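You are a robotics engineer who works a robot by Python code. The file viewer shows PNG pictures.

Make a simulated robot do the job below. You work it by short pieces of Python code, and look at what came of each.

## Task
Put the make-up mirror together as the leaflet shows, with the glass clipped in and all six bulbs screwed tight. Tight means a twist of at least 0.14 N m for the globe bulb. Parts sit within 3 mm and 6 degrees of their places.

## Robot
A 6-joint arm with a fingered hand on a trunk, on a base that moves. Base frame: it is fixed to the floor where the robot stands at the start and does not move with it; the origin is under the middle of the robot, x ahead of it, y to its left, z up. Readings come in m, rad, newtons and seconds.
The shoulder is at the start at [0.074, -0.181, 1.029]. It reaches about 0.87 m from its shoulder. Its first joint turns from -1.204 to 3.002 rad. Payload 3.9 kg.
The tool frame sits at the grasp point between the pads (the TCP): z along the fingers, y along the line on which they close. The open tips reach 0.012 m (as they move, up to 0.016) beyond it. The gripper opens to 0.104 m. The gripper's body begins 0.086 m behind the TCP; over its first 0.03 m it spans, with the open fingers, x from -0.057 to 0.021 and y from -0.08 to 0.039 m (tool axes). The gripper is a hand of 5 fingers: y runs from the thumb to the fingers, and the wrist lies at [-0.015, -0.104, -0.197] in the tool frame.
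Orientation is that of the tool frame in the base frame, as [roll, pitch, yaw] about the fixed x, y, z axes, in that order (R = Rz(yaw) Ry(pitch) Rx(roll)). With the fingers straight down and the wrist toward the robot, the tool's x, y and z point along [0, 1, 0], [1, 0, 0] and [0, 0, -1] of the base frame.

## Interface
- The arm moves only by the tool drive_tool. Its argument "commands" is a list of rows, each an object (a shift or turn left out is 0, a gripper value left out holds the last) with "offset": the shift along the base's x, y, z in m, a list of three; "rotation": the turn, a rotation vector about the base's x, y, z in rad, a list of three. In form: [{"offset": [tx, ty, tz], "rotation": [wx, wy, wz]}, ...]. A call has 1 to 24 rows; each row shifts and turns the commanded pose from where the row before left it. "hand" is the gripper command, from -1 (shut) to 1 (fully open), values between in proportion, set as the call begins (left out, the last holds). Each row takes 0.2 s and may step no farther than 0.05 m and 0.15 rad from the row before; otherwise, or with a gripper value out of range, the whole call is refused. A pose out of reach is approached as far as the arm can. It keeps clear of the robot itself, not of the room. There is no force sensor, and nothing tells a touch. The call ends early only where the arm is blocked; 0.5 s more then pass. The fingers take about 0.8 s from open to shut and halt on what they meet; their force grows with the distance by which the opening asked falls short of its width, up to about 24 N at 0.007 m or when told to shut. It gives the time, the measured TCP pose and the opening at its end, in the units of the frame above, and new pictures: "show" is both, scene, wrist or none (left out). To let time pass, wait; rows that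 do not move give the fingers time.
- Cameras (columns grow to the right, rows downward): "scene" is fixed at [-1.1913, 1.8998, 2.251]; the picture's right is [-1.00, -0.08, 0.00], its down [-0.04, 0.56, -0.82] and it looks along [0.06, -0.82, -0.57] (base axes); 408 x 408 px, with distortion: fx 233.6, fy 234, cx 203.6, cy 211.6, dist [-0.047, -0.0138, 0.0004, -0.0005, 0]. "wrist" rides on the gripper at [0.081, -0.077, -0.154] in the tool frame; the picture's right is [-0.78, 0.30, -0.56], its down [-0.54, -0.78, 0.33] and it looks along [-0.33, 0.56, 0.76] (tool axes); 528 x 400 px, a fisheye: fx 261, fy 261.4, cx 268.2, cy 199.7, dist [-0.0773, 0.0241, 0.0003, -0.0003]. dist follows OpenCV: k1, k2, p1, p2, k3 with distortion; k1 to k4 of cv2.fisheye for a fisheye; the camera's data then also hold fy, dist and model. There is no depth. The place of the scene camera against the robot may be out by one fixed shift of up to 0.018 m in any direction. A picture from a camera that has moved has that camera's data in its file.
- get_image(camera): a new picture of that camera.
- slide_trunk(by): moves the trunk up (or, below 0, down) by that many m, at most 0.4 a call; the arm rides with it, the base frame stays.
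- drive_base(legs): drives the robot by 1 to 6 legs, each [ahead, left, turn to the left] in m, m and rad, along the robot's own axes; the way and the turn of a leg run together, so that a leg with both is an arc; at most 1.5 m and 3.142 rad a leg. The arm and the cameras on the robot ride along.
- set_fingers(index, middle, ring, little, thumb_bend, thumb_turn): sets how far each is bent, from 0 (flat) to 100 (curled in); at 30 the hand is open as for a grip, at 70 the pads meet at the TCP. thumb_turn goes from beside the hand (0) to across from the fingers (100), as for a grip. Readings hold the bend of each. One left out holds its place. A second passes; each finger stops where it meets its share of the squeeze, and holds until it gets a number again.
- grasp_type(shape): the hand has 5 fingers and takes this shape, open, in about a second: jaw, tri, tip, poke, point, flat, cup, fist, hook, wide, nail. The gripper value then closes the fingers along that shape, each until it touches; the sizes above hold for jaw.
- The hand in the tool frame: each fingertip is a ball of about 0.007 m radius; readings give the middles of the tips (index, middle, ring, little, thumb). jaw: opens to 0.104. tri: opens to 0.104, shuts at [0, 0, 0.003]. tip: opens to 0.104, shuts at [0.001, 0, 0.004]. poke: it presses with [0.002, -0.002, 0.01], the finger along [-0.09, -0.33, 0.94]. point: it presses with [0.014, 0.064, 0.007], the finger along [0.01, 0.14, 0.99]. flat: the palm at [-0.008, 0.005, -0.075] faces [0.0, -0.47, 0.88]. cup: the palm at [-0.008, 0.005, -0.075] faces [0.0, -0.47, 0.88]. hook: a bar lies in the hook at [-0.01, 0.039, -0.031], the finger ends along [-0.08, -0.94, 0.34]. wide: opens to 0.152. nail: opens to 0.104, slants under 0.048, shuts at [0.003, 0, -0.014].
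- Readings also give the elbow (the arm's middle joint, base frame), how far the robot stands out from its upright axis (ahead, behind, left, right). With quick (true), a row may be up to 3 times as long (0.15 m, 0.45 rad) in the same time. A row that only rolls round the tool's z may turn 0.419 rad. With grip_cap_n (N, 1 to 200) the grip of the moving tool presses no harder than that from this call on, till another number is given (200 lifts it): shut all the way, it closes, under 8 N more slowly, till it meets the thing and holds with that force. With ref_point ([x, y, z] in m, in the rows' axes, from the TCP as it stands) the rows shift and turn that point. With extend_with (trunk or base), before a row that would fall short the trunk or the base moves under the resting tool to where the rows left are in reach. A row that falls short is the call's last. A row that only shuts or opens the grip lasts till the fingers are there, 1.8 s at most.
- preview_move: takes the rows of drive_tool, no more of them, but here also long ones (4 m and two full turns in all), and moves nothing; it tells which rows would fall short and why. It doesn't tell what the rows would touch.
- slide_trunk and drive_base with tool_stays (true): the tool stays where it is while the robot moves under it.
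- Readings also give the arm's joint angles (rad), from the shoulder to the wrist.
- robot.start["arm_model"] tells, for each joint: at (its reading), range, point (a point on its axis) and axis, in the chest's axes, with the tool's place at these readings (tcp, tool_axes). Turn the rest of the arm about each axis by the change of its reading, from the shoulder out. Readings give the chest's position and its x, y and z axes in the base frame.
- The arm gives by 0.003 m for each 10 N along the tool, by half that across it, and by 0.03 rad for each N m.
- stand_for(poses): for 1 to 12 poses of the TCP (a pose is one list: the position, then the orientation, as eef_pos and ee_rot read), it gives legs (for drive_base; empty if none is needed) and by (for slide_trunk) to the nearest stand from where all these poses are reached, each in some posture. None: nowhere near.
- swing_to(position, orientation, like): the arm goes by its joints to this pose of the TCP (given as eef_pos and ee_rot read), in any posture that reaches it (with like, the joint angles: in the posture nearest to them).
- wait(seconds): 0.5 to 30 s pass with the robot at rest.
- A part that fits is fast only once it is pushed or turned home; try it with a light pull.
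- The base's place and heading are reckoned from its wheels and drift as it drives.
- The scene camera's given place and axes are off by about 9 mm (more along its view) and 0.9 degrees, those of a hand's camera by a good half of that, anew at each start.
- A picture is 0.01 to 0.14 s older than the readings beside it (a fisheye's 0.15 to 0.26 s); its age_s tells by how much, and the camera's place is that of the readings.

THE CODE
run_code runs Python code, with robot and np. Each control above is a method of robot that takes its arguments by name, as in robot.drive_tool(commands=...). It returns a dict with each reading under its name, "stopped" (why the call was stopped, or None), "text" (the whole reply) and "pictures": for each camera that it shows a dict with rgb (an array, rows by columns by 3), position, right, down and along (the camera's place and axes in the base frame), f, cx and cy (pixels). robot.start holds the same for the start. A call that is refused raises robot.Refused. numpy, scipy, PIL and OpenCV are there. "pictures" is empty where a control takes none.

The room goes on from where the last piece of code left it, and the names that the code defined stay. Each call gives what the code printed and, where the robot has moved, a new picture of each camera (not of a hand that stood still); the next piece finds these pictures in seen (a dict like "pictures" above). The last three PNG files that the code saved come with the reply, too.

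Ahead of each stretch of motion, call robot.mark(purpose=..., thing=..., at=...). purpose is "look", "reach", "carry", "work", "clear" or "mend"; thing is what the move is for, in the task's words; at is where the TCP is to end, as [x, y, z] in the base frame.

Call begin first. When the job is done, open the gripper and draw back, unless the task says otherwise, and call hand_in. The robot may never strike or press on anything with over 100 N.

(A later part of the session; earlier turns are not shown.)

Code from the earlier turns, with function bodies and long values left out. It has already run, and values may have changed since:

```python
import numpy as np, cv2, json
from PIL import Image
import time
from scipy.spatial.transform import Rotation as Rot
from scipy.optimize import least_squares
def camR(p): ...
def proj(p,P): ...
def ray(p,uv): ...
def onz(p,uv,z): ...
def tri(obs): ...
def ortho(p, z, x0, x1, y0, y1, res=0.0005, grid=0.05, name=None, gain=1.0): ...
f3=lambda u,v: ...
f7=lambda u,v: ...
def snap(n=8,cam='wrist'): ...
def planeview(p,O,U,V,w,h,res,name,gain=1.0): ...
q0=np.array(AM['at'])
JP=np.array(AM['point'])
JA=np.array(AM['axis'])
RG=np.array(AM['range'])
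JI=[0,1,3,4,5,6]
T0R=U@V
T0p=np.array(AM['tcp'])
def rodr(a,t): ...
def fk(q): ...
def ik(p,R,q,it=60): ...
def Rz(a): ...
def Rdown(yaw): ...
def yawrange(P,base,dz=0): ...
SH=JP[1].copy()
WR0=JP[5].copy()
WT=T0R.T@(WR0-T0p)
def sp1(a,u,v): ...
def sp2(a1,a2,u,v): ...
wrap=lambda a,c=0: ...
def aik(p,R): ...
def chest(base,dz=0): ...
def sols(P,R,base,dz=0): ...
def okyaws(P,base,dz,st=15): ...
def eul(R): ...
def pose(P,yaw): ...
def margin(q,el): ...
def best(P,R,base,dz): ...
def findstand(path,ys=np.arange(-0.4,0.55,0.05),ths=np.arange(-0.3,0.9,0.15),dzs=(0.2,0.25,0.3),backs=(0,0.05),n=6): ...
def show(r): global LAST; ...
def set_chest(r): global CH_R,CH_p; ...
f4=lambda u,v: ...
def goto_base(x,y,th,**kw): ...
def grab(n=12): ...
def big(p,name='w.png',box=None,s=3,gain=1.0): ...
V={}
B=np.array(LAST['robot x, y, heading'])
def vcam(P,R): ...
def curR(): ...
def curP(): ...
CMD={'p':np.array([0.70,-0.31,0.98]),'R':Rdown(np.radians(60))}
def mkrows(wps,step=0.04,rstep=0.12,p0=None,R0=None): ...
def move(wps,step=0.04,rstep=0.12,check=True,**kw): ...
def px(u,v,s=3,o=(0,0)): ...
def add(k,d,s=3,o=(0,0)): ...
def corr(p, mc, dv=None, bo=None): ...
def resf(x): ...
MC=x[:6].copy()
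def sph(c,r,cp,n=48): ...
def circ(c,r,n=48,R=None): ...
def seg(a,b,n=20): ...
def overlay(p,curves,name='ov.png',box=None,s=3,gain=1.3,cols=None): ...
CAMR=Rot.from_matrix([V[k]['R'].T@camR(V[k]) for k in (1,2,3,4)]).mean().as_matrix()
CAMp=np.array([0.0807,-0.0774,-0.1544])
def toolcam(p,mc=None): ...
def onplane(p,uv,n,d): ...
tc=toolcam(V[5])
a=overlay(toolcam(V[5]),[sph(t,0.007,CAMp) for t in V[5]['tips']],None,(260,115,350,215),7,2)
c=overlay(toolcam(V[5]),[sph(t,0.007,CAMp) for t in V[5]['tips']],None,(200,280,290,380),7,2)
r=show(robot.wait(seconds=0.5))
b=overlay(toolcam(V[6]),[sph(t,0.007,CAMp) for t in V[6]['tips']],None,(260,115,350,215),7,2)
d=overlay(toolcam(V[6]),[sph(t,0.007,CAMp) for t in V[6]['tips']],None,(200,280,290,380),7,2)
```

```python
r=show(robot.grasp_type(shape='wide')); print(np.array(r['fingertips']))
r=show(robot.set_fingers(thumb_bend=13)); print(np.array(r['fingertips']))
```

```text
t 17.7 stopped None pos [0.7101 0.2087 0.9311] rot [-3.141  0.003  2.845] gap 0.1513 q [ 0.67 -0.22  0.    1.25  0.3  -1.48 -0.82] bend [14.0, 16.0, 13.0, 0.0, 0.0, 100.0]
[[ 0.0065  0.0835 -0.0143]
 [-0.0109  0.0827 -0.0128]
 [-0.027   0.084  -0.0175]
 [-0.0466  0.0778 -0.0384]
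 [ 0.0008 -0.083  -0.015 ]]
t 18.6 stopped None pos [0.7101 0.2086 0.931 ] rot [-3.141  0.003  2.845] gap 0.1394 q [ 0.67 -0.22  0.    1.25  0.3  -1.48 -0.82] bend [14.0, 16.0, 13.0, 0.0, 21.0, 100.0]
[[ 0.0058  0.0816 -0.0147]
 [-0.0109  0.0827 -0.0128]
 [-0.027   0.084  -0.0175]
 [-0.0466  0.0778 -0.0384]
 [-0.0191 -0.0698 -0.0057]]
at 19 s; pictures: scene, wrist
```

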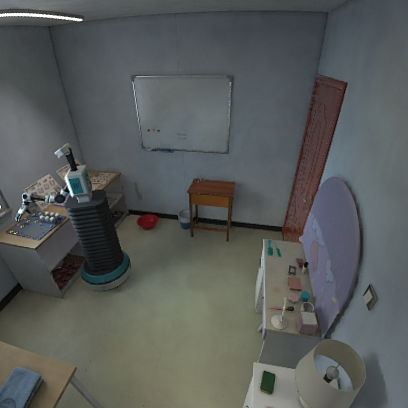

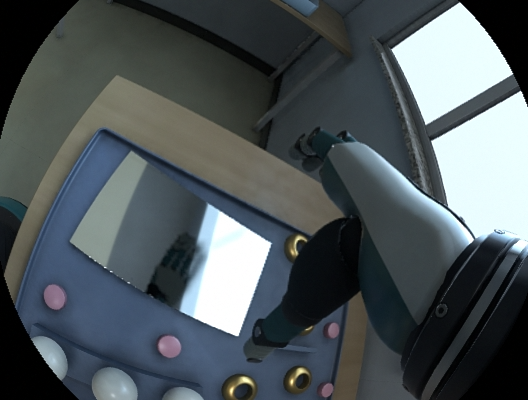

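```python
r=show(robot.set_fingers(thumb_bend=9,thumb_turn=100)); print(np.array(r['fingertips']))
```

```text
t 19.5 stopped None pos [0.7101 0.2086 0.931 ] rot [-3.141  0.003  2.845] gap 0.1429 q [ 0.67 -0.22  0.    1.25  0.3  -1.48 -0.82] bend [14.0, 16.0, 13.0, 0.0, 15.0, 100.0]
[[ 0.0058  0.0816 -0.0147]
 [-0.0109  0.0827 -0.0128]
 [-0.027   0.084  -0.0175]
 [-0.0466  0.0778 -0.0384]
 [ 0.0011 -0.0749 -0.0062]]
at 20 s; pictures: scene, wrist
```

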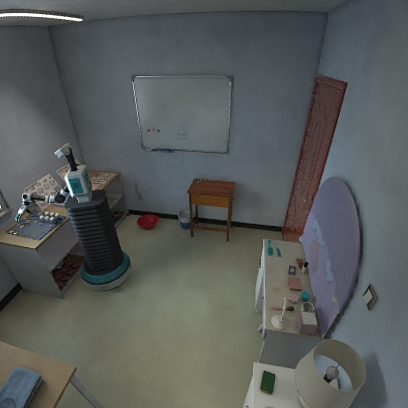

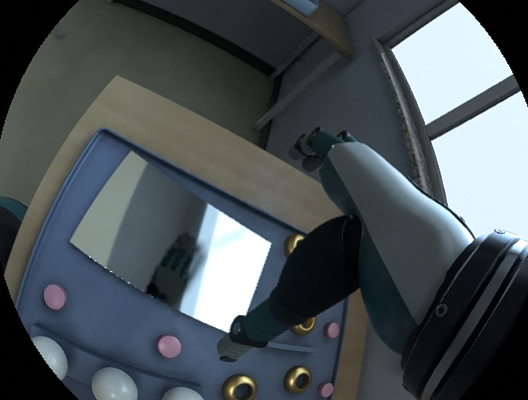

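```python
def unit(v): v=np.array(v,float); return v/np.linalg.norm(v)
T=np.array(LAST['fingertips']); ti,tm,tt=T[0],T[1],T[4].copy()
tt2=np.array([0.0011,-0.072,-0.0045])
gz=unit(np.cross(ti-tm,ti-tt2)); gz*=np.sign(gz[2])
gy=np.array([0.03,1,0.]); gy=unit(gy-gz*(gy@gz)); gx=np.cross(gy,gz)
G=np.array([gx,gy,gz]).T   # grip frame in tool
print(G, (T-ti)@G)
# grip origin: glass centre at tray level; index ball centre 0.0075 outside of the left edge
GW=0.138; GL=0.227
Og=ti+gy*(-(GW/2+0.0078))+gz*0.007+gx*(-0.005)
print(Og,(T-Og)@G)
def gpose(C,yaw,G=G,O=Og):
    R=Rdown(np.radians(yaw))@G.T; return np.array(C)-R@O,R
P,R=gpose((0.6795,0.2293,0.792+0.03),73.1); print(P,best(P,R,B,0))
move([(P+np.array([0,0,0.04]),R),(P,R,0.02)])
V[7]=grab(); big(V[7],gain=1.4)
```

```text
[[ 0.9929  0.0224  0.1169]
 [-0.0298  0.9976  0.0622]
 [-0.1152 -0.0653  0.9912]] [[ 0.      0.      0.    ]
 [-0.0168  0.0006  0.    ]
 [-0.0323  0.0018 -0.0065]
 [-0.0492 -0.0034 -0.0299]
 [-0.001  -0.1568 -0.0019]]
[-0.0001  0.0056 -0.0022] [[ 0.005   0.0768 -0.007 ]
 [-0.0118  0.0774 -0.007 ]
 [-0.0273  0.0786 -0.0135]
 [-0.0442  0.0734 -0.0369]
 [ 0.004  -0.08   -0.0089]]
[0.6779 0.2238 0.8202] (np.float64(0.2518092007039037), array([ 0.496 , -0.1496,  0.    ,  1.2877,  0.2546, -1.3313, -0.935 ]), array([ 0.3582, -0.0014,  1.0427]))
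PREVIEW would fall short: row 1, 2 (row 1: the arm would meet the robot's body; short by 0.013 m and 0.017 rad; another posture of the arm reaches the last pose; with extend_with the robot looks for a place from which the rows are in reach)
fingertips at the last pose, as now bent (base frame): [[0.697, 0.304, 0.828], [0.713, 0.3, 0.829], [0.728, 0.296, 0.835], [0.742, 0.286, 0.858], [0.652, 0.153, 0.831]]
Traceback (most recent call last):
  File "code26", line 16, in <module>
    move([(P+np.array([0,0,0.04]),R),(P,R,0.02)])
    ~~~~^^^^^^^^^^^^^^^^^^^^^^^^^^^^^^^^^^^^^^^^^
  File "code16", line 7, in move
    print('PREVIEW',pv['text']); raise RuntimeError('preview')
                                 ^^^^^^^^^^^^^^^^^^^^^^^^^^^^^
RuntimeError: preview
at 20 s; pictures: scene, wrist
```

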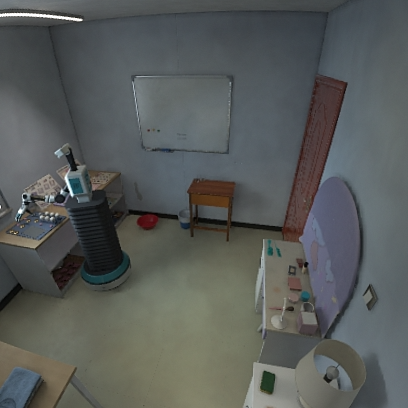

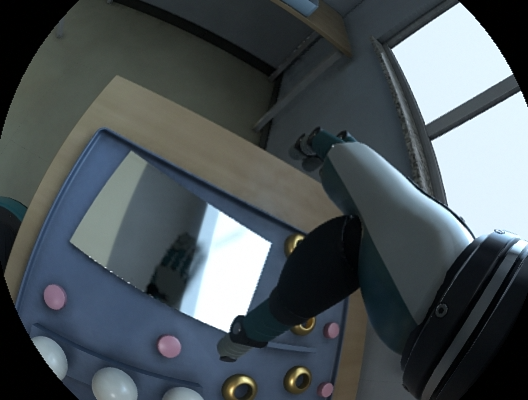

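```python
def pv(wps,step=0.04):
    rows,_,_=mkrows(wps,step); return robot.preview_move(commands=rows[:24])['text'].split('\n')[0]
for dy in (0,-0.01,-0.02,-0.04,-0.06):
    d=np.array([-np.sin(B[2]),np.cos(B[2]),0])*dy
    print(dy,np.round(best(P+d+[0,0,0.04],R,B,0)[1],2),pv([(P+d+[0,0,0.04],R),(P+d,R),(P+d-[0,0,0.032],R)])[:150])
Pp,Rp=gpose((0.612,-0.380,0.808),80)
for b in [B,(0.137,0.10,0.33),(0.137,0.09,0.36),(0.14,0.11,0.315)]:
    print(b,[np.round(best(Q,RR,b,0)[1],2) for Q,RR in [(P,R),(P+[0,0,0.08],R),(Pp,Rp),(Pp+[0,0,0.06],Rp)]])
```

```text
0 [ 0.5  -0.16  0.    1.41  0.24 -1.45 -0.9 ] would fall short: row 1, 2 (row 1: the arm would meet the robot's body; short by 0.013 m and 0.017 rad; another posture of the arm reaches the last po
-0.01 [ 0.49 -0.14  0.    1.42  0.26 -1.46 -0.9 ] would fall short: row 1, 2 (row 1: the arm would meet the robot's body; short by 0.008 m and 0.017 rad; another posture of the arm reaches the last po
-0.02 [ 0.49 -0.12  0.    1.43  0.28 -1.47 -0.9 ] would fall short: row 1, 2 (row 1: the arm would meet the robot's body; short by 0.005 m and 0.0 rad; another posture of the arm reaches the last pose
-0.04 [ 0.49 -0.08  0.    1.45  0.32 -1.48 -0.91] would fall short: row 2 (row 2: the arm would meet the robot's body; short by 0.025 m and 0.052 rad; another posture of the arm reaches the last pose;
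-0.06 [ 0.48 -0.03  0.    1.46  0.37 -1.49 -0.91] every row is in reach
[0.1342 0.0673 0.315 ] [array([ 0.5 , -0.15,  0.  ,  1.29,  0.25, -1.33, -0.93]), array([ 0.51, -0.17,  0.  ,  1.51,  0.23, -1.56, -0.87]), array([ 0.02,  1.02,  0.  ,  1.02,  1.7 , -1.24, -1.75]), array([-0.18,  1.21,  0.  ,  1.25,  1.9 , -1.12, -1.63])]
(0.137, 0.1, 0.33) [array([ 0.43, -0.08,  0.  ,  1.4 ,  0.32, -1.38, -0.93]), array([ 0.46, -0.09,  0.  ,  1.62,  0.3 , -1.61, -0.85]), array([ 0.11,  1.03,  0.  ,  0.82,  1.7 , -1.31, -1.9 ]), array([-0.15,  1.22,  0.  ,  1.11,  1.94, -1.19, -1.75])]
(0.137, 0.09, 0.36) [array([ 0.43, -0.07,  0.  ,  1.41,  0.32, -1.37, -0.9 ]), array([ 0.46, -0.08,  0.  ,  1.62,  0.3 , -1.6 , -0.83]), array([-0.03,  1.07,  0.  ,  0.92,  1.8 , -1.23, -1.85]), array([-0.32,  1.28,  0.  ,  1.18,  2.09, -1.06, -1.76])]
(0.14, 0.11, 0.315) [array([ 0.42, -0.08,  0.  ,  1.43,  0.32, -1.39, -0.94]), array([ 0.45, -0.09,  0.  ,  1.64,  0.31, -1.62, -0.86]), array([ 0.19,  1.01,  0.  ,  0.74,  1.65, -1.36, -1.95]), array([-0.08,  1.19,  0.  ,  1.06,  1.89, -1.25, -1.77])]
at 20 s; pictures: scene, wrist
```

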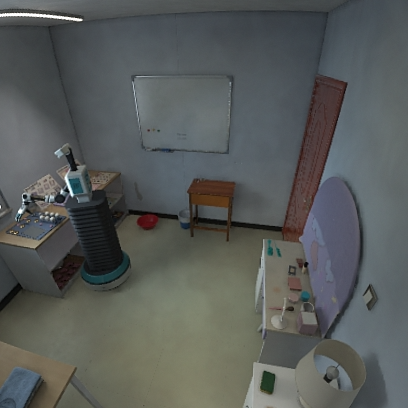

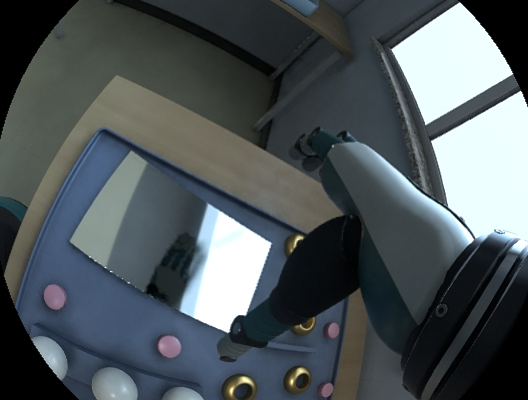

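```python
def margin(q,el):
    m=min(np.min(q[JI]-RG[JI,0]),np.min(RG[JI,1]-q[JI]),q[3]-0.5,-q[5]-0.3)
    return min(m,(1.45-q[1]),q[1]+0.03+1.1*min(0.3,q[0]-0.5)*(1 if q[0]>0.5 else 0.4))
for th in (0.42,0.48,0.55,0.6):
    b=(B[0],B[1],th); print(th,[(lambda s:None if s[1] is None else (round(s[0],2),np.round(s[1][JI],2)))(best(Q,RR,b,0)) for Q,RR in [(CMD['p'],CMD['R']),(P-[0,0,0.03],R),(Pp,Rp),(Pp+[0,0,0.06],Rp)]])
r=goto_base(B[0],B[1],0.52,tool_stays=True); B=np.array(r['robot x, y, heading']); set_chest(r)
CMD['p']=curP(); CMD['R']=curR()
print(pv([(P+[0,0,0.04],R),(P,R),(P-[0,0,0.032],R)]))
```

```text
0.42 [(np.float64(0.2), array([ 0.59,  0.07,  1.49,  0.54, -1.61, -0.72])), (np.float64(-0.04), array([ 0.45, -0.04,  1.29,  0.32, -1.26, -0.88])), (np.float64(0.31), array([-0.27,  1.14,  1.08,  1.99, -1.05, -1.8 ])), (np.float64(-0.03), array([-0.72,  1.48,  1.3 ,  2.54, -0.77, -1.93]))]
0.48 [(np.float64(0.23), array([ 0.55,  0.14,  1.55,  0.59, -1.61, -0.67])), (np.float64(0.0), array([ 0.41,  0.01,  1.35,  0.35, -1.27, -0.83])), (np.float64(0.24), array([-0.45,  1.21,  1.1 ,  2.19, -0.93, -1.88])), None]
0.55 [(np.float64(0.27), array([ 0.5 ,  0.24,  1.61,  0.65, -1.59, -0.59])), (np.float64(0.06), array([ 0.36,  0.09,  1.42,  0.39, -1.27, -0.77])), (np.float64(0.18), array([-0.68,  1.27,  1.11,  2.48, -0.82, -2.03])), None]
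0.6 [(np.float64(0.33), array([ 0.46,  0.31,  1.66,  0.7 , -1.57, -0.54])), (np.float64(0.1), array([ 0.33,  0.14,  1.47,  0.42, -1.27, -0.71])), (np.float64(0.15), array([-0.83,  1.3 ,  1.12,  2.71, -0.76, -2.17])), None]
t 21.8 stopped None pos [0.7098 0.2075 0.9306] rot [ 3.141 -0.003  2.841] gap 0.1429 q [ 0.54  0.01  0.    1.48  0.44 -1.52 -0.66] bend [14.0, 16.0, 13.0, 0.0, 15.0, 100.0]
base [0.1342, 0.064, 0.517] [0.67, 0.326, 0.284, 0.291]
every row is in reach
at 22 s; pictures: scene, wrist
```

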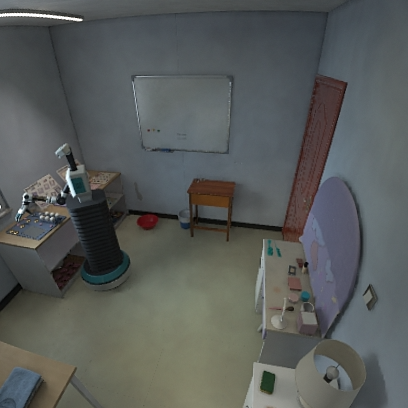

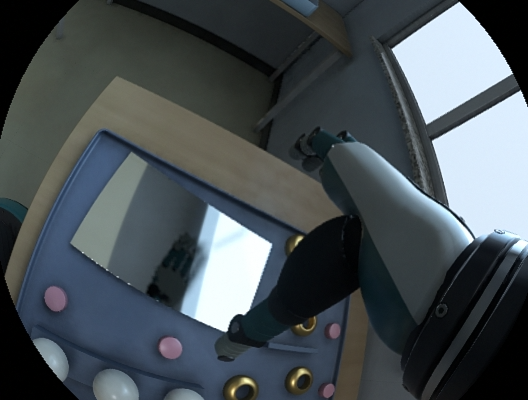

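```python
V[7]=grab()
move([(P+np.array([0,0,0.04]),R),(P,R,0.02)])
V[8]=grab()
from scipy.ndimage import map_coordinates, gaussian_filter
def edges(p,X,closed,sr=3.0,sign=None,w=None,minc=3.0):
    """find edge pixels along the normals of projected curve X; returns idx, edge px, normal, strength"""
    uv=proj(p,X)
    t=(np.roll(uv,-1,0)-np.roll(uv,1,0)) if closed else np.gradient(uv,axis=0)
    t/=np.linalg.norm(t,axis=1)[:,None]+1e-12; n=np.stack([t[:,1],-t[:,0]],1)
    if closed and np.mean(np.sum((uv-uv.mean(0))*n,1))<0: n=-n
    ss=np.arange(-sr-1,sr+1.01,0.125)
    if '_g' not in p: p['_g']=np.stack([gaussian_filter(p['rgb'][...,c].astype(float),0.5) for c in range(3)],-1)
    prof=0
    for o in(-0.6,0,0.6):
        pts=uv[:,None,:]+o*t[:,None,:]+ss[None,:,None]*n[:,None,:]
        prof=prof+np.stack([map_coordinates(p['_g'][...,c],[pts[...,1],pts[...,0]],order=1,mode='nearest') for c in range(3)],-1)/3
    d=prof[:,8:]-prof[:,:-8]; s2=ss[4:-4]
    g=np.linalg.norm(d,axis=2)/1.732 if w is None else d@np.array(w,float)
    g=gaussian_filter(g,(0,2))
    sel=np.abs(s2)<=sr; g=g[:,sel]; s2=s2[sel]
    k=np.argmax(g*np.exp(-0.5*(s2/(1.5*sr))**2),1); st=g[np.arange(len(k)),k]
    ok=(st>minc)&(k>0)&(k<len(s2)-1)&(uv[:,0]>2)&(uv[:,0]<525)&(uv[:,1]>2)&(uv[:,1]<397)&(np.hypot(uv[:,0]-268,uv[:,1]-200)<268)
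    if 'mask' in p: ok&=~p['mask'][np.clip(uv[:,1].round().astype(int),0,399),np.clip(uv[:,0].round().astype(int),0,527)]
    return np.where(ok)[0],(uv+s2[k][:,None]*n)[ok],n[ok],st[ok]
def fit(model,x0,prior=None,srs=(4,2.5,1.5),fs=0.3,verbose=True):
    """model(x)-> list of (cam, X, closed, kw)"""
    x=np.array(x0,float)
    for sr in srs:
        E=[]
        for c,X,cl,kw in model(x):
            kw=dict(kw); use=kw.pop('use',None); i,e,n,st=edges(c,X,cl,sr,**kw)
            if use is not None: m=use[i]; i,e,n=i[m],e[m],n[m]
            E.append((i,e,n))
        def f(x):
            r=[np.sum((proj(c,X[i])-e)*n,1)/fs for (c,X,cl,kw),(i,e,n) in zip(model(x),E) if len(i)]
            if prior: r.append(prior(x))
            return np.concatenate(r)
        ne=sum(len(e[0]) for e in E)
        def loss(z):
            o=np.empty((3,len(z))); o[0]=np.log1p(z); o[1]=1/(1+z); o[2]=-1/(1+z)**2
            o[0,ne:]=z[ne:]; o[1,ne:]=1; o[2,ne:]=0; return o
        s=least_squares(f,x,loss=loss,x_scale=0.001,max_nfev=40); x=s.x
    if verbose: print('fit n',ne,'med px',round(float(np.median(np.abs(s.fun[:ne])))*fs,3),'inl',round(float(np.mean(np.abs(s.fun[:ne])<2)),2))
    fit.s=s; fit.E=E
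    return x
def prep(p):
    if '_g' not in p: p['_g']=np.stack([gaussian_filter(p['rgb'][...,c].astype(float),0.5) for c in range(3)],-1)
    return p
def rect(c,yaw,L,W,n=40,R=None):
    R=Rz(yaw) if R is None else R; k=[np.array(c)+R@np.array([a*L/2,b*W/2,0]) for a,b in[(-1,1),(1,1),(1,-1),(-1,-1)]]
    return [seg(k[i]+(k[(i+1)%4]-k[i])*0.02,k[(i+1)%4]-(k[(i+1)%4]-k[i])*0.02,n) for i in range(4)]
cs=[prep(corr(V[k],MC)) for k in(7,8)]
def gm(x): return [(c,X,False,dict(minc=8)) for c in cs for X in rect(x[:3],x[3],x[4],x[5])]
xg=fit(gm,[0.6795,0.2293,0.796,np.radians(-16.9),0.227,0.138],srs=(6,3,1.5)); print(xg,np.degrees(xg[3]))
tips=[sph(V[8]['tcp']+V[8]['R']@t,0.007,cs[1]['position']) for t in V[8]['tips']]
overlay(cs[1],rect(xg[:3],xg[3],xg[4],xg[5],80)+tips)
```

```text
t 23.9 stopped None pos [0.678  0.225  0.8211] rot [-3.078  0.123  2.824] gap 0.1429 q [ 0.41 -0.13  0.    1.32  0.18 -1.21 -0.77] bend [14.0, 16.0, 13.0, 0.0, 15.0, 100.0]
   err mm [0.1 1.2 0.9] rot [-0.0027 -0.0053 -0.0002]
fit n 186 med px 0.091 inl 0.98
[ 0.6792  0.2268  0.7963 -0.2989  0.2284  0.1391] -17.12364610189628
at 24 s; pictures: scene, wrist, ov.png
```

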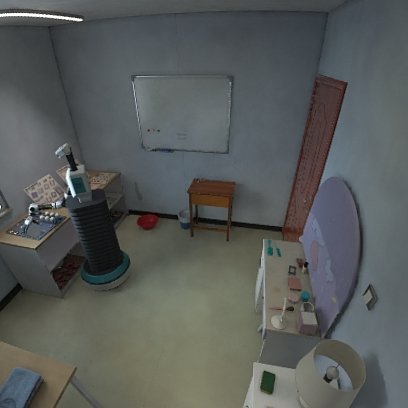

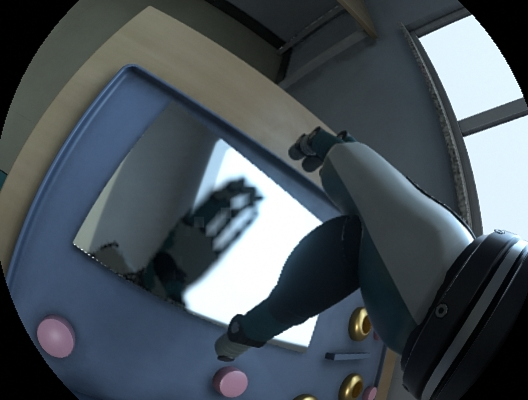

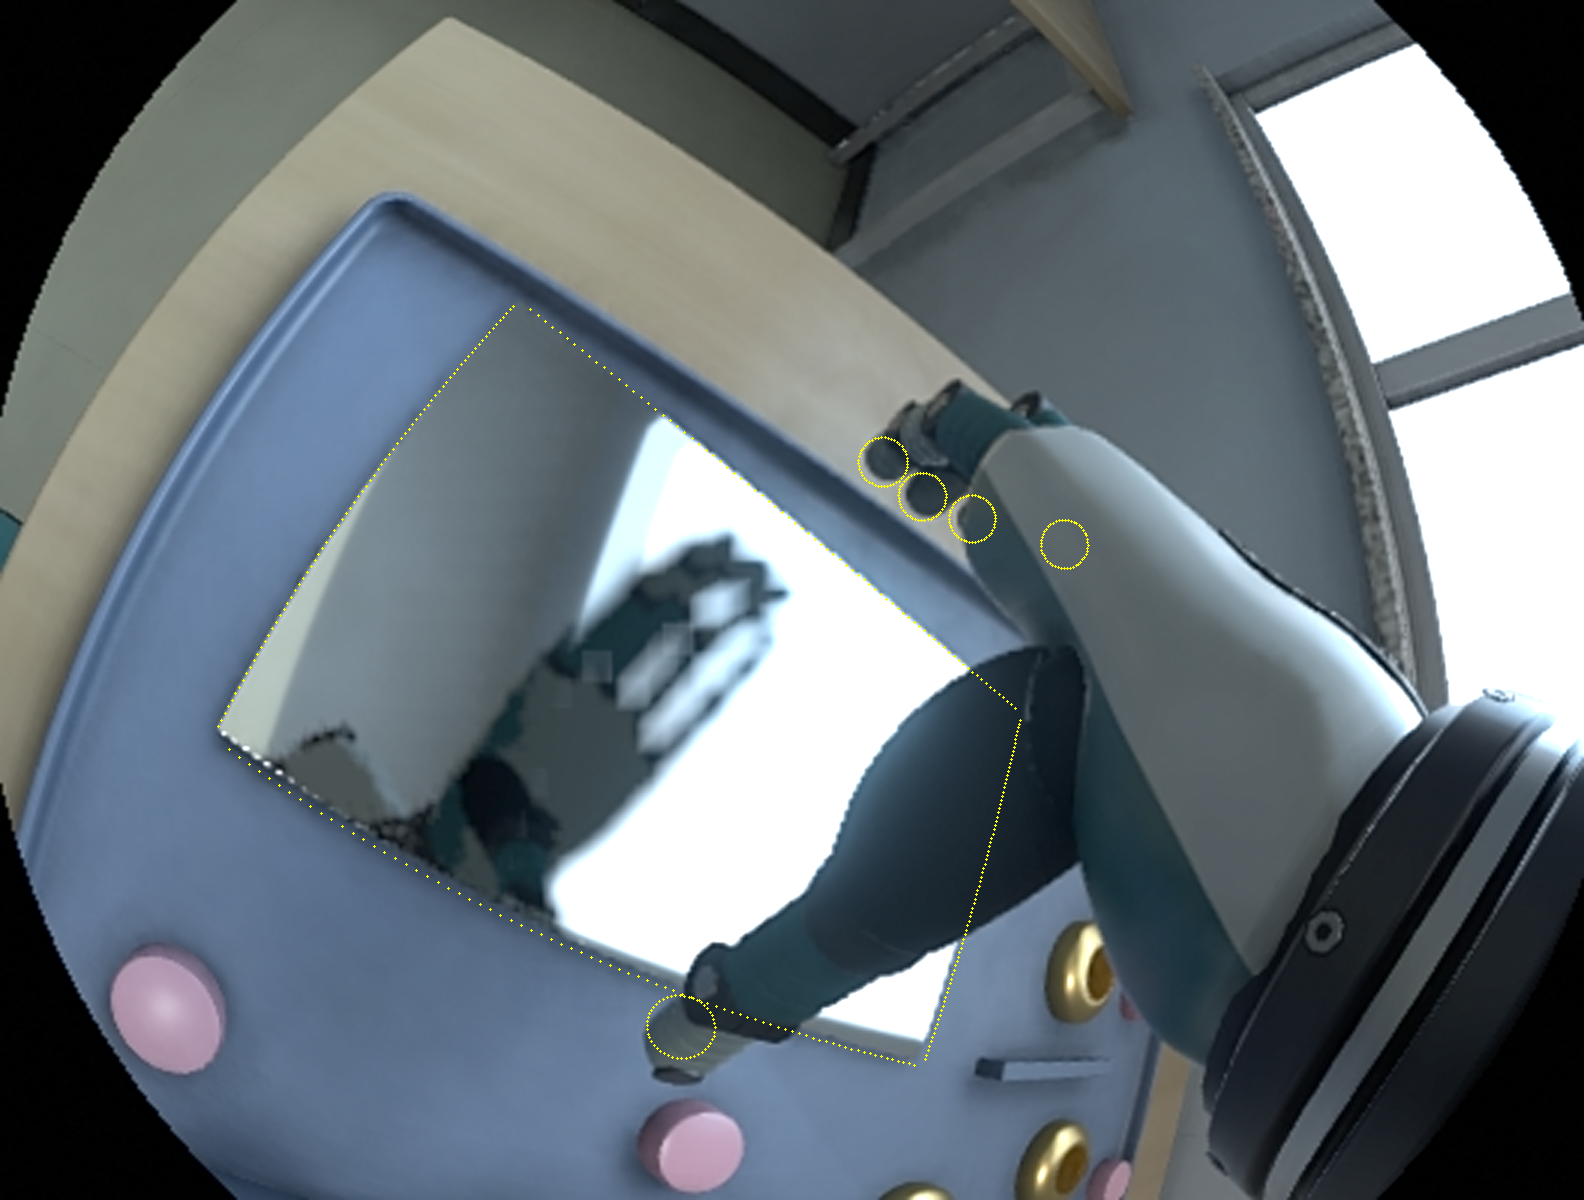

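```python
q=np.array(LAST['joint angles']); p_,R_,_,_=fk(q); Rc,pc=chest(B,0); print(Rc@p_+pc,curP(),Rot.from_matrix(Rc@R_@curR().T).as_rotvec())
print(sols(curP(),curR(),B,0)); print(LAST['elbow'],LAST['chest position'],LAST['chest axes'],LAST['trunk travel left (down, up)'])
big(V[8],'a.png',(150,280,350,400),7,1.3)
```

```text
[0.6779 0.2251 0.8227] [0.678  0.225  0.8211] [-0.0016 -0.0018 -0.001 ]
[(array([ 0.3794,  0.0586,  0.    ,  1.4975,  0.3642, -1.3608, -0.7601]), array([ 0.3727, -0.0283,  1.0199])), (array([ 0.3794,  0.0586,  0.    ,  1.4975, -2.7774,  1.361 ,  2.3816]), array([ 0.3727, -0.0283,  1.0199]))]
[0.3466, 0.0259, 1.0249] [0.1107, 0.0489, 1.3159] [[0.8678, 0.4968, -0.0058], [-0.4968, 0.8678, 0.0016], [0.0059, 0.0015, 1.0]] [-0.419, 0.038]
at 24 s; pictures: a.png
```

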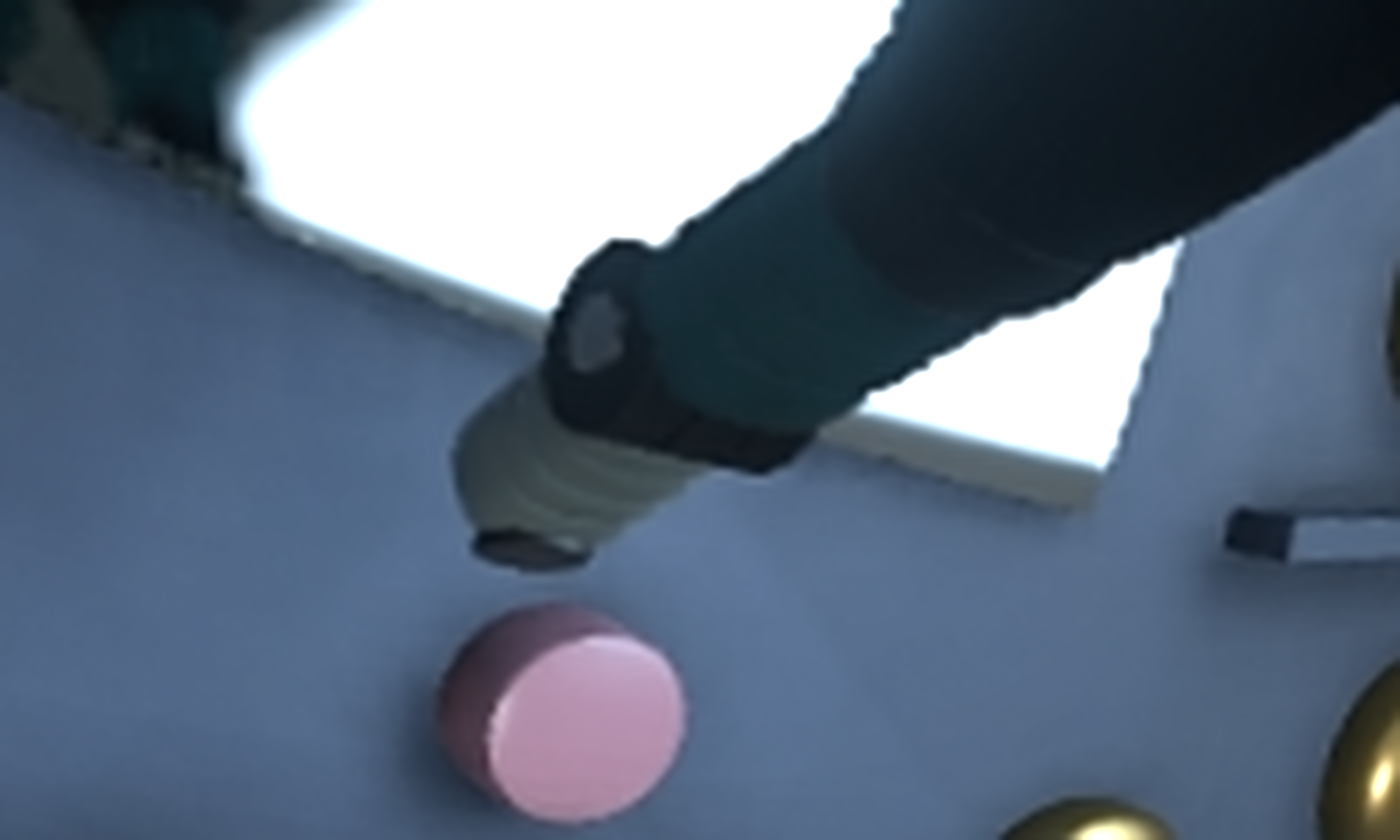

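```python
print(aik(p_,R_)); 
for s_ in aik(p_,R_): print(fk(s_)[0]-p_)
print(SH,JP[1],WT,T0R.T@(WR0-T0p),WR0,JP[5],JA)
print(p_+R_@WT, fk(q)[2])
```

```text
[array([ 0.3788,  0.0573,  0.    ,  1.5035,  0.3601, -1.365 , -0.7579]), array([ 0.3788,  0.0573,  0.    ,  1.5035, -2.7816,  1.3652,  2.3837])]
[-0.0129 -0.0762  0.039 ]
[-0.0236  0.0418  0.0738]
[ 0.0384 -0.1774  0.0015] [ 0.0384 -0.1774  0.0015] [-0.015  -0.1044 -0.1972] [-0.015  -0.1044 -0.1972] [ 0.1365 -0.3756  0.3037] [ 0.1365 -0.3756  0.3037] [[-0.0009 -1.      0.0036]
 [-0.3661 -0.003  -0.9306]
 [ 0.      0.      0.    ]
 [-0.912   0.1999  0.3582]
 [ 0.3978  0.6439  0.6536]
 [ 0.4016 -0.7627  0.5069]
 [ 0.7805 -0.0045 -0.6251]]
[ 0.5045 -0.1832 -0.2857] [[ 0.0385 -0.1077  0.0012]
 [ 0.0384 -0.1774  0.0015]
 [ 0.1962 -0.137  -0.2882]
 [ 0.2966 -0.1305 -0.3016]
 [ 0.5046 -0.1832 -0.2857]
 [ 0.5311 -0.1674 -0.3312]]
at 24 s; pictures: none, as the robot has not moved
```

```python
_s=np.linalg.lstsq(np.c_[JA[4],-JA[5]],JP[5]-JP[4],rcond=None)[0]; WC0=JP[5]+_s[1]*JA[5]; print(_s,JP[4]+_s[0]*JA[4]-WC0)
def rotv(a,t,v):
    t=np.asarray(t)[...,None]; v=np.asarray(v); return v*np.cos(t)+np.cross(a,v)*np.sin(t)+a*(v@a)[...,None]*(1-np.cos(t))
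_e=np.linspace(-0.2,RG[3,1]+0.3,600); _w=JP[3]+rotv(JA[3],_e-q0[3],np.tile(WC0-JP[3],(600,1)))-SH; _d=np.linalg.norm(_w,axis=1); _i0=np.argmax(_d); print(_e[_i0],_d[_i0])
_q7=np.linspace(RG[6,0],RG[6,1],241); _a6=rotv(JA[6],-(_q7-q0[6]),np.tile(JA[5],(241,1)))@T0R; _wc=WT+_s[1]*_a6
def vsp1(a,u,v):
    u=u-np.outer(u@a,a); v=v-np.outer(v@a,a); return np.arctan2(np.cross(u,v)@a,np.sum(u*v,1))
def aik(p,R):
    w=p+_wc@R.T-SH; d=np.linalg.norm(w,axis=1); a6=_a6@R.T
    e=np.interp(-d,-_d[_i0:],_e[_i0:]); ok=(d<_d[_i0])&(d>_d[-1])
    u=JP[3]+rotv(JA[3],e-q0[3],np.tile(WC0-JP[3],(241,1)))-SH; u*=(d/np.linalg.norm(u,axis=1))[:,None]
    a5=rotv(JA[3],e-q0[3],np.tile(JA[4],(241,1)))
    a1,a2=JA[0],JA[1]; c=a1@a2; al=(c*(u@a2)-w@a1)/(c*c-1); be=(c*(w@a1)-u@a2)/(c*c-1); n=np.cross(a1,a2)
    g2=(d*d-al*al-be*be-2*al*be*c)/(n@n); ok&=g2>0; out=[]
    for sg in(1,-1):
        z=np.outer(al,a1)+np.outer(be,a2)+sg*np.outer(np.sqrt(np.abs(g2)),n)
        t1=vsp1(a1,z,w); t2=vsp1(a2,u,z); f=np.sum(rotv(a1,t1,rotv(a2,t2,a5))*a6,1)
        for i in np.where(ok[:-1]&ok[1:]&(f[:-1]*f[1:]<0))[0]:
            l=f[i]/(f[i]-f[i+1]); I=lambda v:v[i]+l*wrap(v[i+1]-v[i])
            a=wrap(q0[0]+I(t1),0.9); b=wrap(q0[1]+I(t2),1.1); ee=I(e); q7=I(_q7)
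            Rw=(rodr(a1,a-q0[0])@rodr(a2,b-q0[1])@rodr(JA[3],ee-q0[3])).T@R@T0R.T@rodr(JA[6],q7-q0[6]).T
            t5=sp1(JA[4],JA[5],Rw@JA[5]); t6=sp1(JA[5],JA[4],rodr(JA[4],t5).T@Rw@JA[4])
            q=np.array([a,b,0,ee,wrap(q0[4]+t5),wrap(q0[5]+t6),q7])
            if np.all(q[JI]>RG[JI,0]) and np.all(q[JI]<RG[JI,1]): out.append(q)
    return out
t=time.time(); print(aik(p_,R_),time.time()-t,q)
def margin(q,el):
    m=min(np.min(q[JI]-RG[JI,0]),np.min(RG[JI,1]-q[JI]),q[3]-0.5,-q[5]-0.3)
    return min(m,(1.45-q[1]),q[1]+0.22+0.3*min(0.3,q[0]-0.5))
GW=0.139; Og=ti+gy*(-(GW/2+0.0075))+gz*0.007+gx*(-0.005)
P,R=gpose((0.6792,0.2268,0.7925+0.006),90-17.1,O=Og)
robot.mark(purpose='reach',thing='glass',at=list(map(float,P-[0,0,0.007])))
move([(P,R,0.008)]); print(np.array(LAST['fingertips']))
V[9]=grab(); c=prep(corr(V[9],MC))
tips=[sph(V[9]['tcp']+V[9]['R']@t,0.007,c['position']) for t in V[9]['tips']]
print(V[9]['tcp']+V[9]['tips']@V[9]['R'].T)
overlay(c,rect(xg[:3],xg[3],xg[4],xg[5],80)+tips,box=(140,90,380,390),s=5)
```

```text
[ 0.2061 -0.0618] [-0. -0.  0.]
0.1873485642737896 0.6368859697434431
[array([ 0.4069, -0.1261,  0.    ,  1.325 ,  0.1819, -1.2129, -0.77  ]), array([ 0.4172,  0.1312,  0.    ,  1.1772, -2.6623,  1.1102,  2.2402])] 0.0027799606323242188 [ 0.407 -0.126  0.     1.325  0.182 -1.213 -0.77 ]
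t 25.2 stopped None pos [0.6779 0.2199 0.797 ] rot [-3.078  0.123  2.824] gap 0.1429 q [ 0.4  -0.12  0.    1.26  0.2  -1.14 -0.79] bend [14.0, 16.0, 13.0, 0.0, 15.0, 100.0]
   err mm [ 0.3 -1.6  0.3] rot [-0.0027 -0.0053  0.0033]
[[ 0.0058  0.0816 -0.0147]
 [-0.0109  0.0827 -0.0128]
 [-0.027   0.084  -0.0175]
 [-0.0466  0.0778 -0.0384]
 [ 0.0011 -0.0749 -0.0062]]
[[0.697  0.3003 0.8057]
 [0.7133 0.296  0.8058]
 [0.7285 0.2927 0.8123]
 [0.743  0.2828 0.8358]
 [0.6524 0.15   0.8077]]
at 25 s; pictures: scene, wrist, ov.png
```

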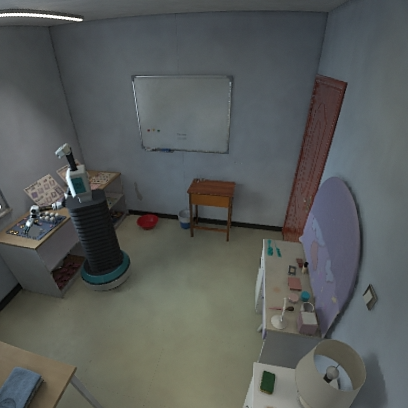

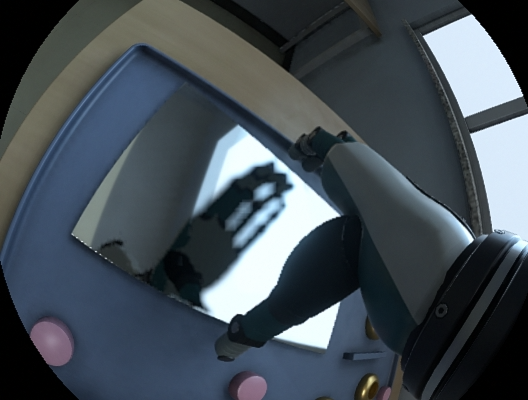

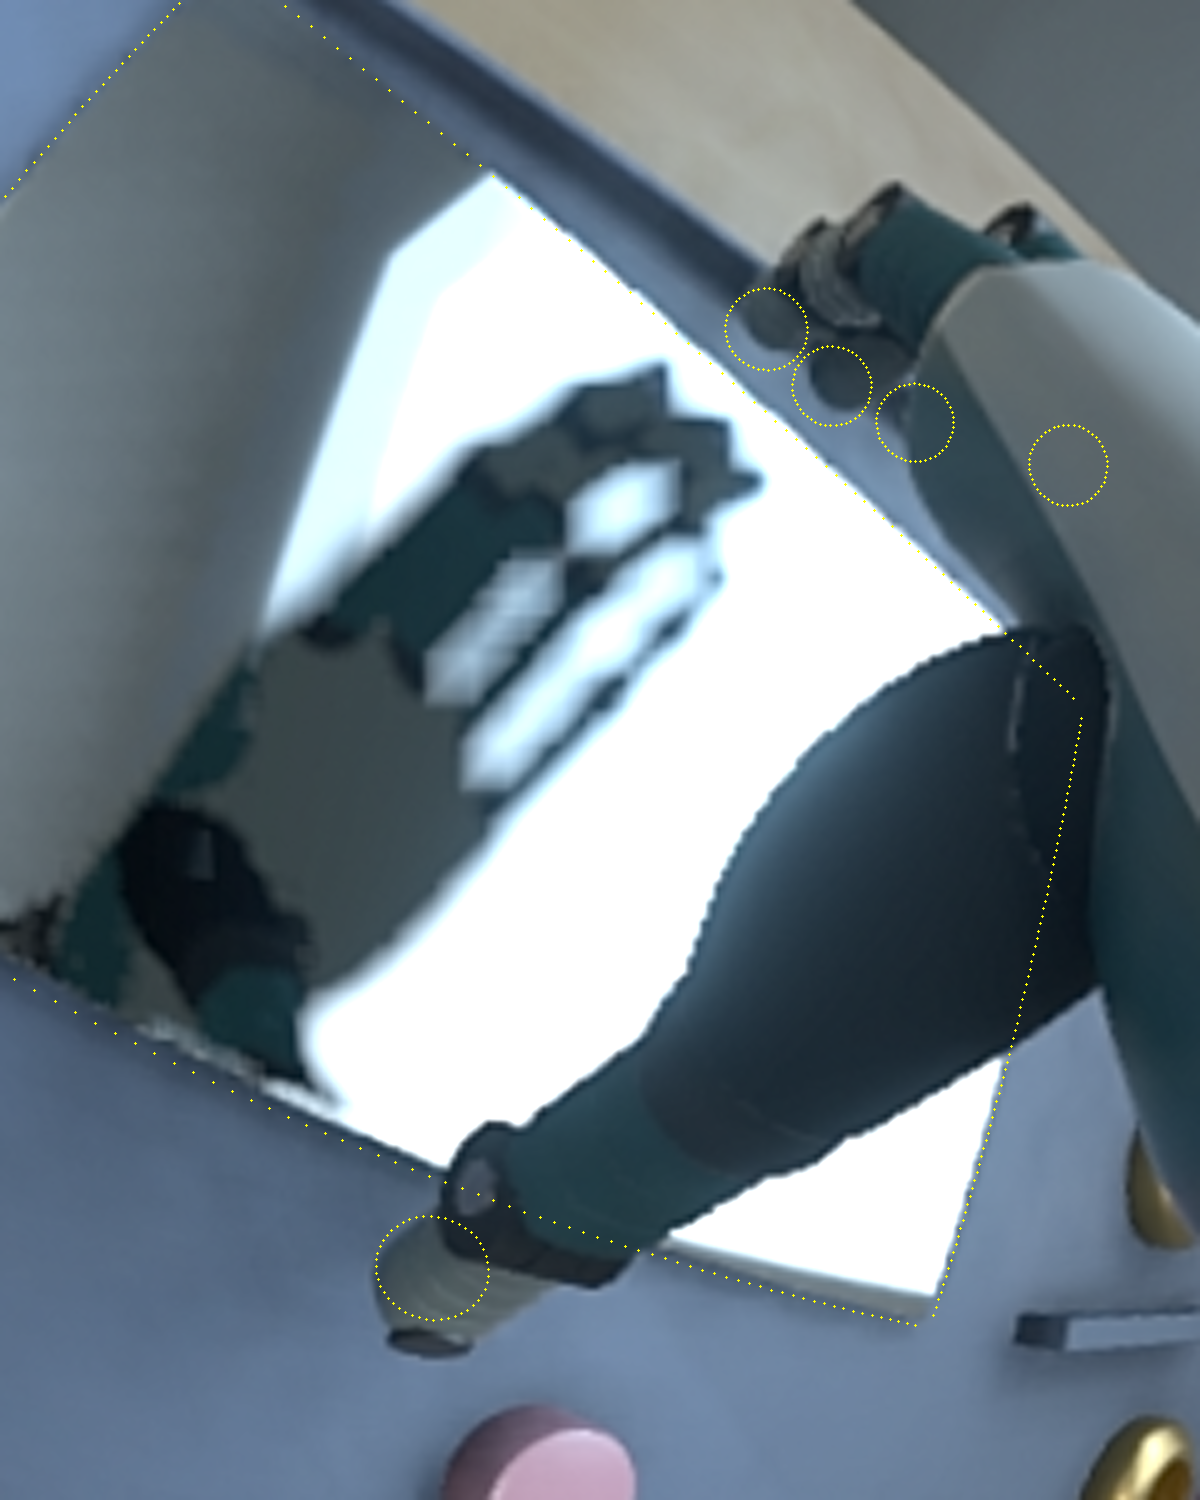

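```python
def flowshift(p1,p2,z,box=None,mask=None):
    """true camera translation between two pictures of a horizontal plane at height z (ECC-like, direct)"""
    g1=gaussian_filter(p1['rgb'].mean(2),1.0); g2=gaussian_filter(p2['rgb'].mean(2),1.0)
    vv,uu=np.where(mask); gy_,gx_=np.gradient(g1); st=np.hypot(gx_,gy_)[vv,uu]; k=np.argsort(-st)[:4000]; uv=np.c_[uu[k],vv[k]].astype(float)
    X=onz(p1,uv,z); I=g1[vv[k],uu[k]]
    def f(x):
        q=corr(p1,np.zeros(6),np.r_[x[:6]]); w=proj(q,X); return np.r_[(map_coordinates(g2,[w[:,1],w[:,0]],order=1)*(1+x[6])-I)/2,x[3:6]/0.01]
    s=least_squares(f,np.r_[p2['position']-p1['position'],0,0,0,0],x_scale=0.001,loss='soft_l1'); return s.x
move([(CMD['p']-[0,0,0.006],None,0.003)]); print(np.array(LAST['fingertips']))
V[10]=grab(); c=prep(corr(V[10],MC))
tips=[sph(V[10]['tcp']+V[10]['R']@t,0.007,c['position']) for t in V[10]['tips']]
print(V[10]['position']-V[9]['position'])
for k in (8,9,10):
    cs=[prep(corr(V[k],MC))]
    print(k,fit(gm,xg,prior=lambda x:(x[4:6]-[0.228,0.138])/0.0001,srs=(3,1.5)))
overlay(c,rect(xg[:3],xg[3],xg[4],xg[5],80)+tips,box=(140,90,380,390),s=5)
```

```text
t 25.8 stopped None pos [0.6773 0.2202 0.7914] rot [-3.08   0.123  2.823] gap 0.1429 q [ 0.4  -0.11  0.    1.24  0.2  -1.13 -0.79] bend [14.0, 16.0, 13.0, 0.0, 15.0, 100.0]
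   err mm [-0.3 -1.3  0.7] rot [-0.0008 -0.0059  0.0025]
[[ 0.0058  0.0816 -0.0147]
 [-0.0109  0.0827 -0.0128]
 [-0.027   0.084  -0.0175]
 [-0.0466  0.0778 -0.0384]
 [ 0.0011 -0.0749 -0.0062]]
[ 0.0008  0.0006 -0.0065]
fit n 78 med px 0.131 inl 0.88
8 [ 0.6794  0.229   0.7941 -0.298   0.2279  0.1381]
fit n 86 med px 0.161 inl 0.98
9 [ 0.6796  0.2283  0.7956 -0.301   0.2279  0.1382]
fit n 51 med px 0.066 inl 0.96
10 [ 0.6799  0.2246  0.7965 -0.3     0.228   0.138 ]
at 26 s; pictures: scene, wrist, ov.png
```

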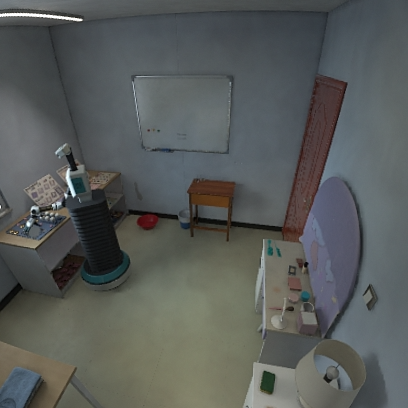

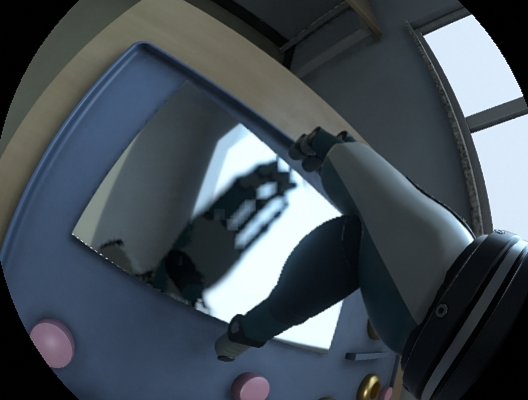

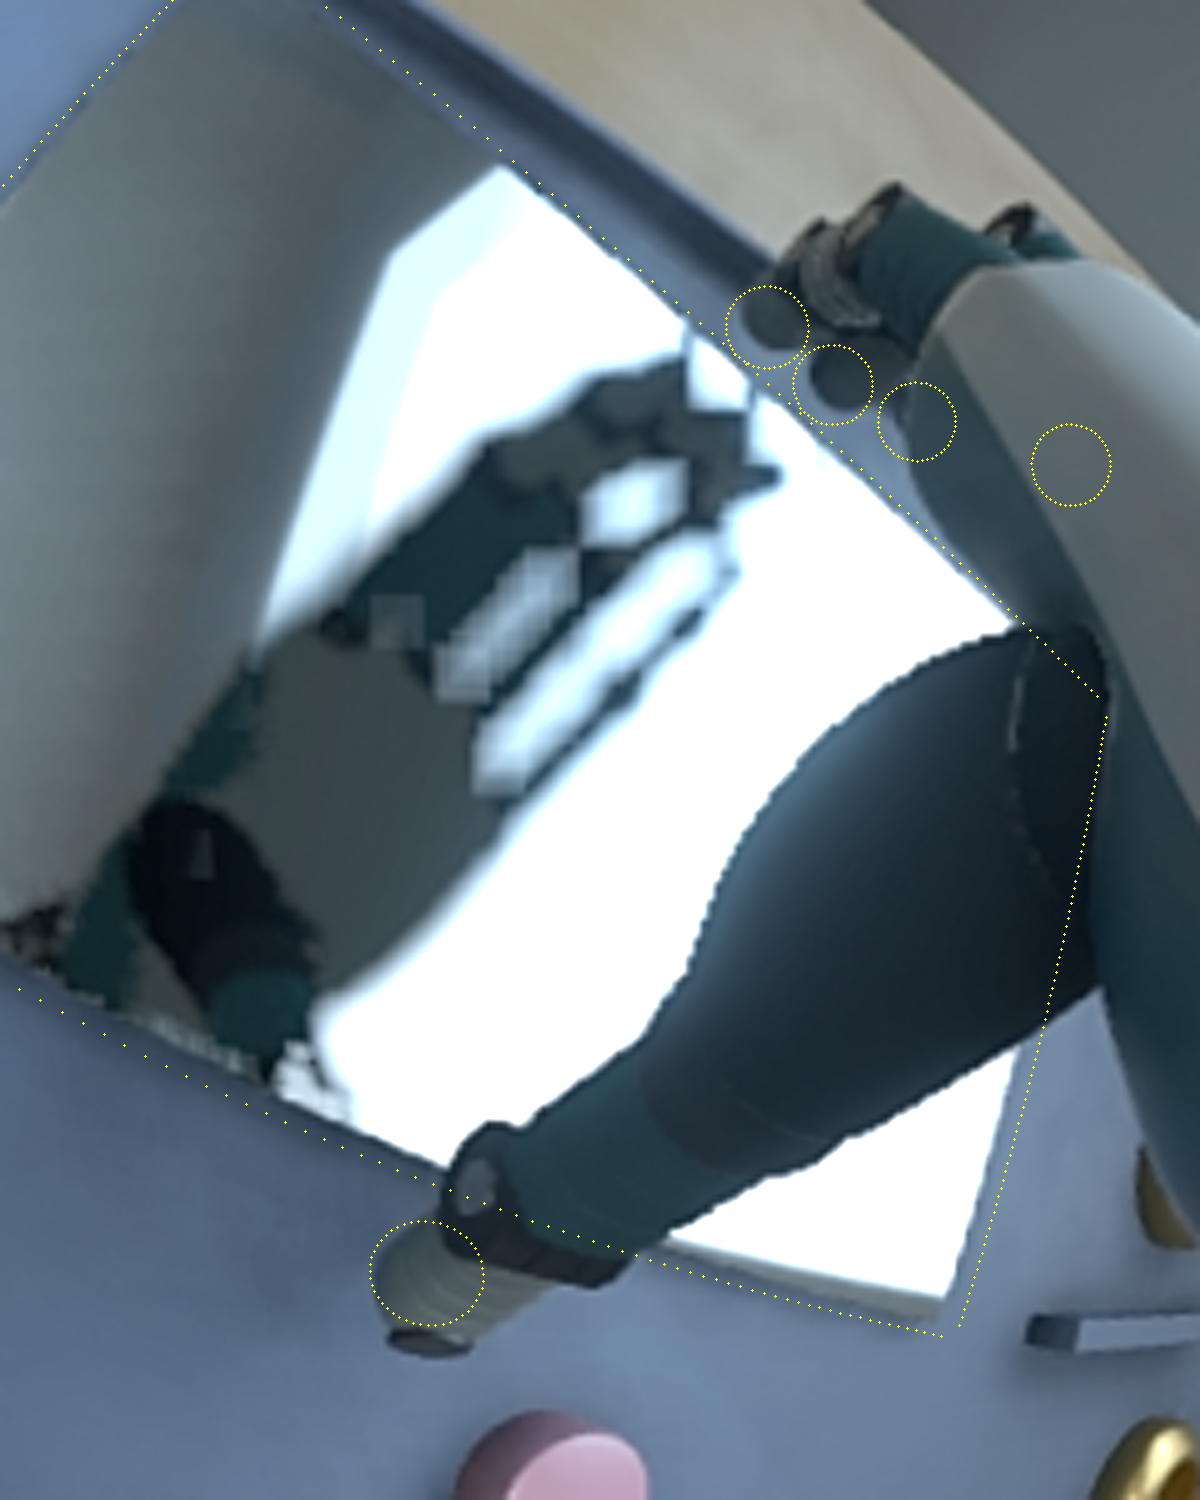

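```python
ZR={'offset':[0,0,0],'rotation':[0,0,0]}
def move(wps,step=0.04,rstep=0.12,check=True,settle=2,quiet=False,**kw):
    rows,p,R=mkrows(wps,step,rstep)
    if check:
        t=robot.preview_move(commands=rows[:24])['text']
        if 'every row is in reach' not in t:
            print('PREVIEW',t); raise RuntimeError('preview')
    rows=rows+[ZR]*settle
    global LAST
    for i in range(0,len(rows),24):
        r=robot.drive_tool(commands=rows[i:i+24],**kw); LAST=r
        if r['stopped']: print('STOPPED',r['text']); CMD['p']=curP(); CMD['R']=curR(); return r
    CMD['p']=p; CMD['R']=R
    if not quiet: print('t',r['time'],'pos',curP(),'err',np.round((curP()-p)*1000,1),'rot',np.round(1000*Rot.from_matrix(curR()@R.T).as_rotvec(),1),'gap',r['finger_gap'],'q',np.round(r['joint angles'],2)[JI])
    return r
_grab=grab
def grab(n=10):
    p=_grab(n); p['cp']=CMD['p'].copy(); p['cR']=CMD['R'].copy(); return p
def cmdcam(p,mc=None):
    q=dict(p); Rc=p['cR']@CAMR; q.update(position=p['cp']+p['cR']@CAMp,right=Rc[:,0],down=Rc[:,1],along=Rc[:,2]); return prep(corr(q,MC if mc is None else mc))
move([(CMD['p']-[0,0,0.0015],None)]); print(np.array(LAST['fingertips']))
V[11]=grab()
def glass_in_tool(p,x0):
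    tc=prep(toolcam(p))
    def m(x): return [(tc,X,False,dict(minc=8)) for X in rect(x[:3],0,0.228,0.138,R=G@Rot.from_rotvec(x[3:6]).as_matrix())]
    x=fit(m,x0,prior=lambda x:x[3:5]/0.02,srs=(5,3,1.5)); return x,[X for _,X,_,_ in m(x)],tc
x,cv,tc=glass_in_tool(V[11],np.r_[Og-gz*0.004,0,0,0]); print(x,(x[:3]-Og)@G)
overlay(tc,cv+[sph(t,0.007,tc['position']) for t in V[11]['tips']],box=(60,60,380,390),s=4)
```

```text
t 26.5 pos [0.6773 0.221  0.7899] err [-0.3 -0.5  0.7] rot [-3.3 -4.   2.1] gap 0.1429 q [ 0.4  -0.11  1.24  0.2  -1.12 -0.79]
[[ 0.0058  0.0816 -0.0147]
 [-0.0109  0.0827 -0.0128]
 [-0.027   0.084  -0.0175]
 [-0.0466  0.0778 -0.0384]
 [ 0.0011 -0.0749 -0.0062]]
fit n 91 med px 0.113 inl 0.95
[ 0.0006  0.0078 -0.0042 -0.0102  0.0025  0.0038] [ 0.0008  0.0026 -0.0018]
at 27 s; pictures: scene, wrist, ov.png
```

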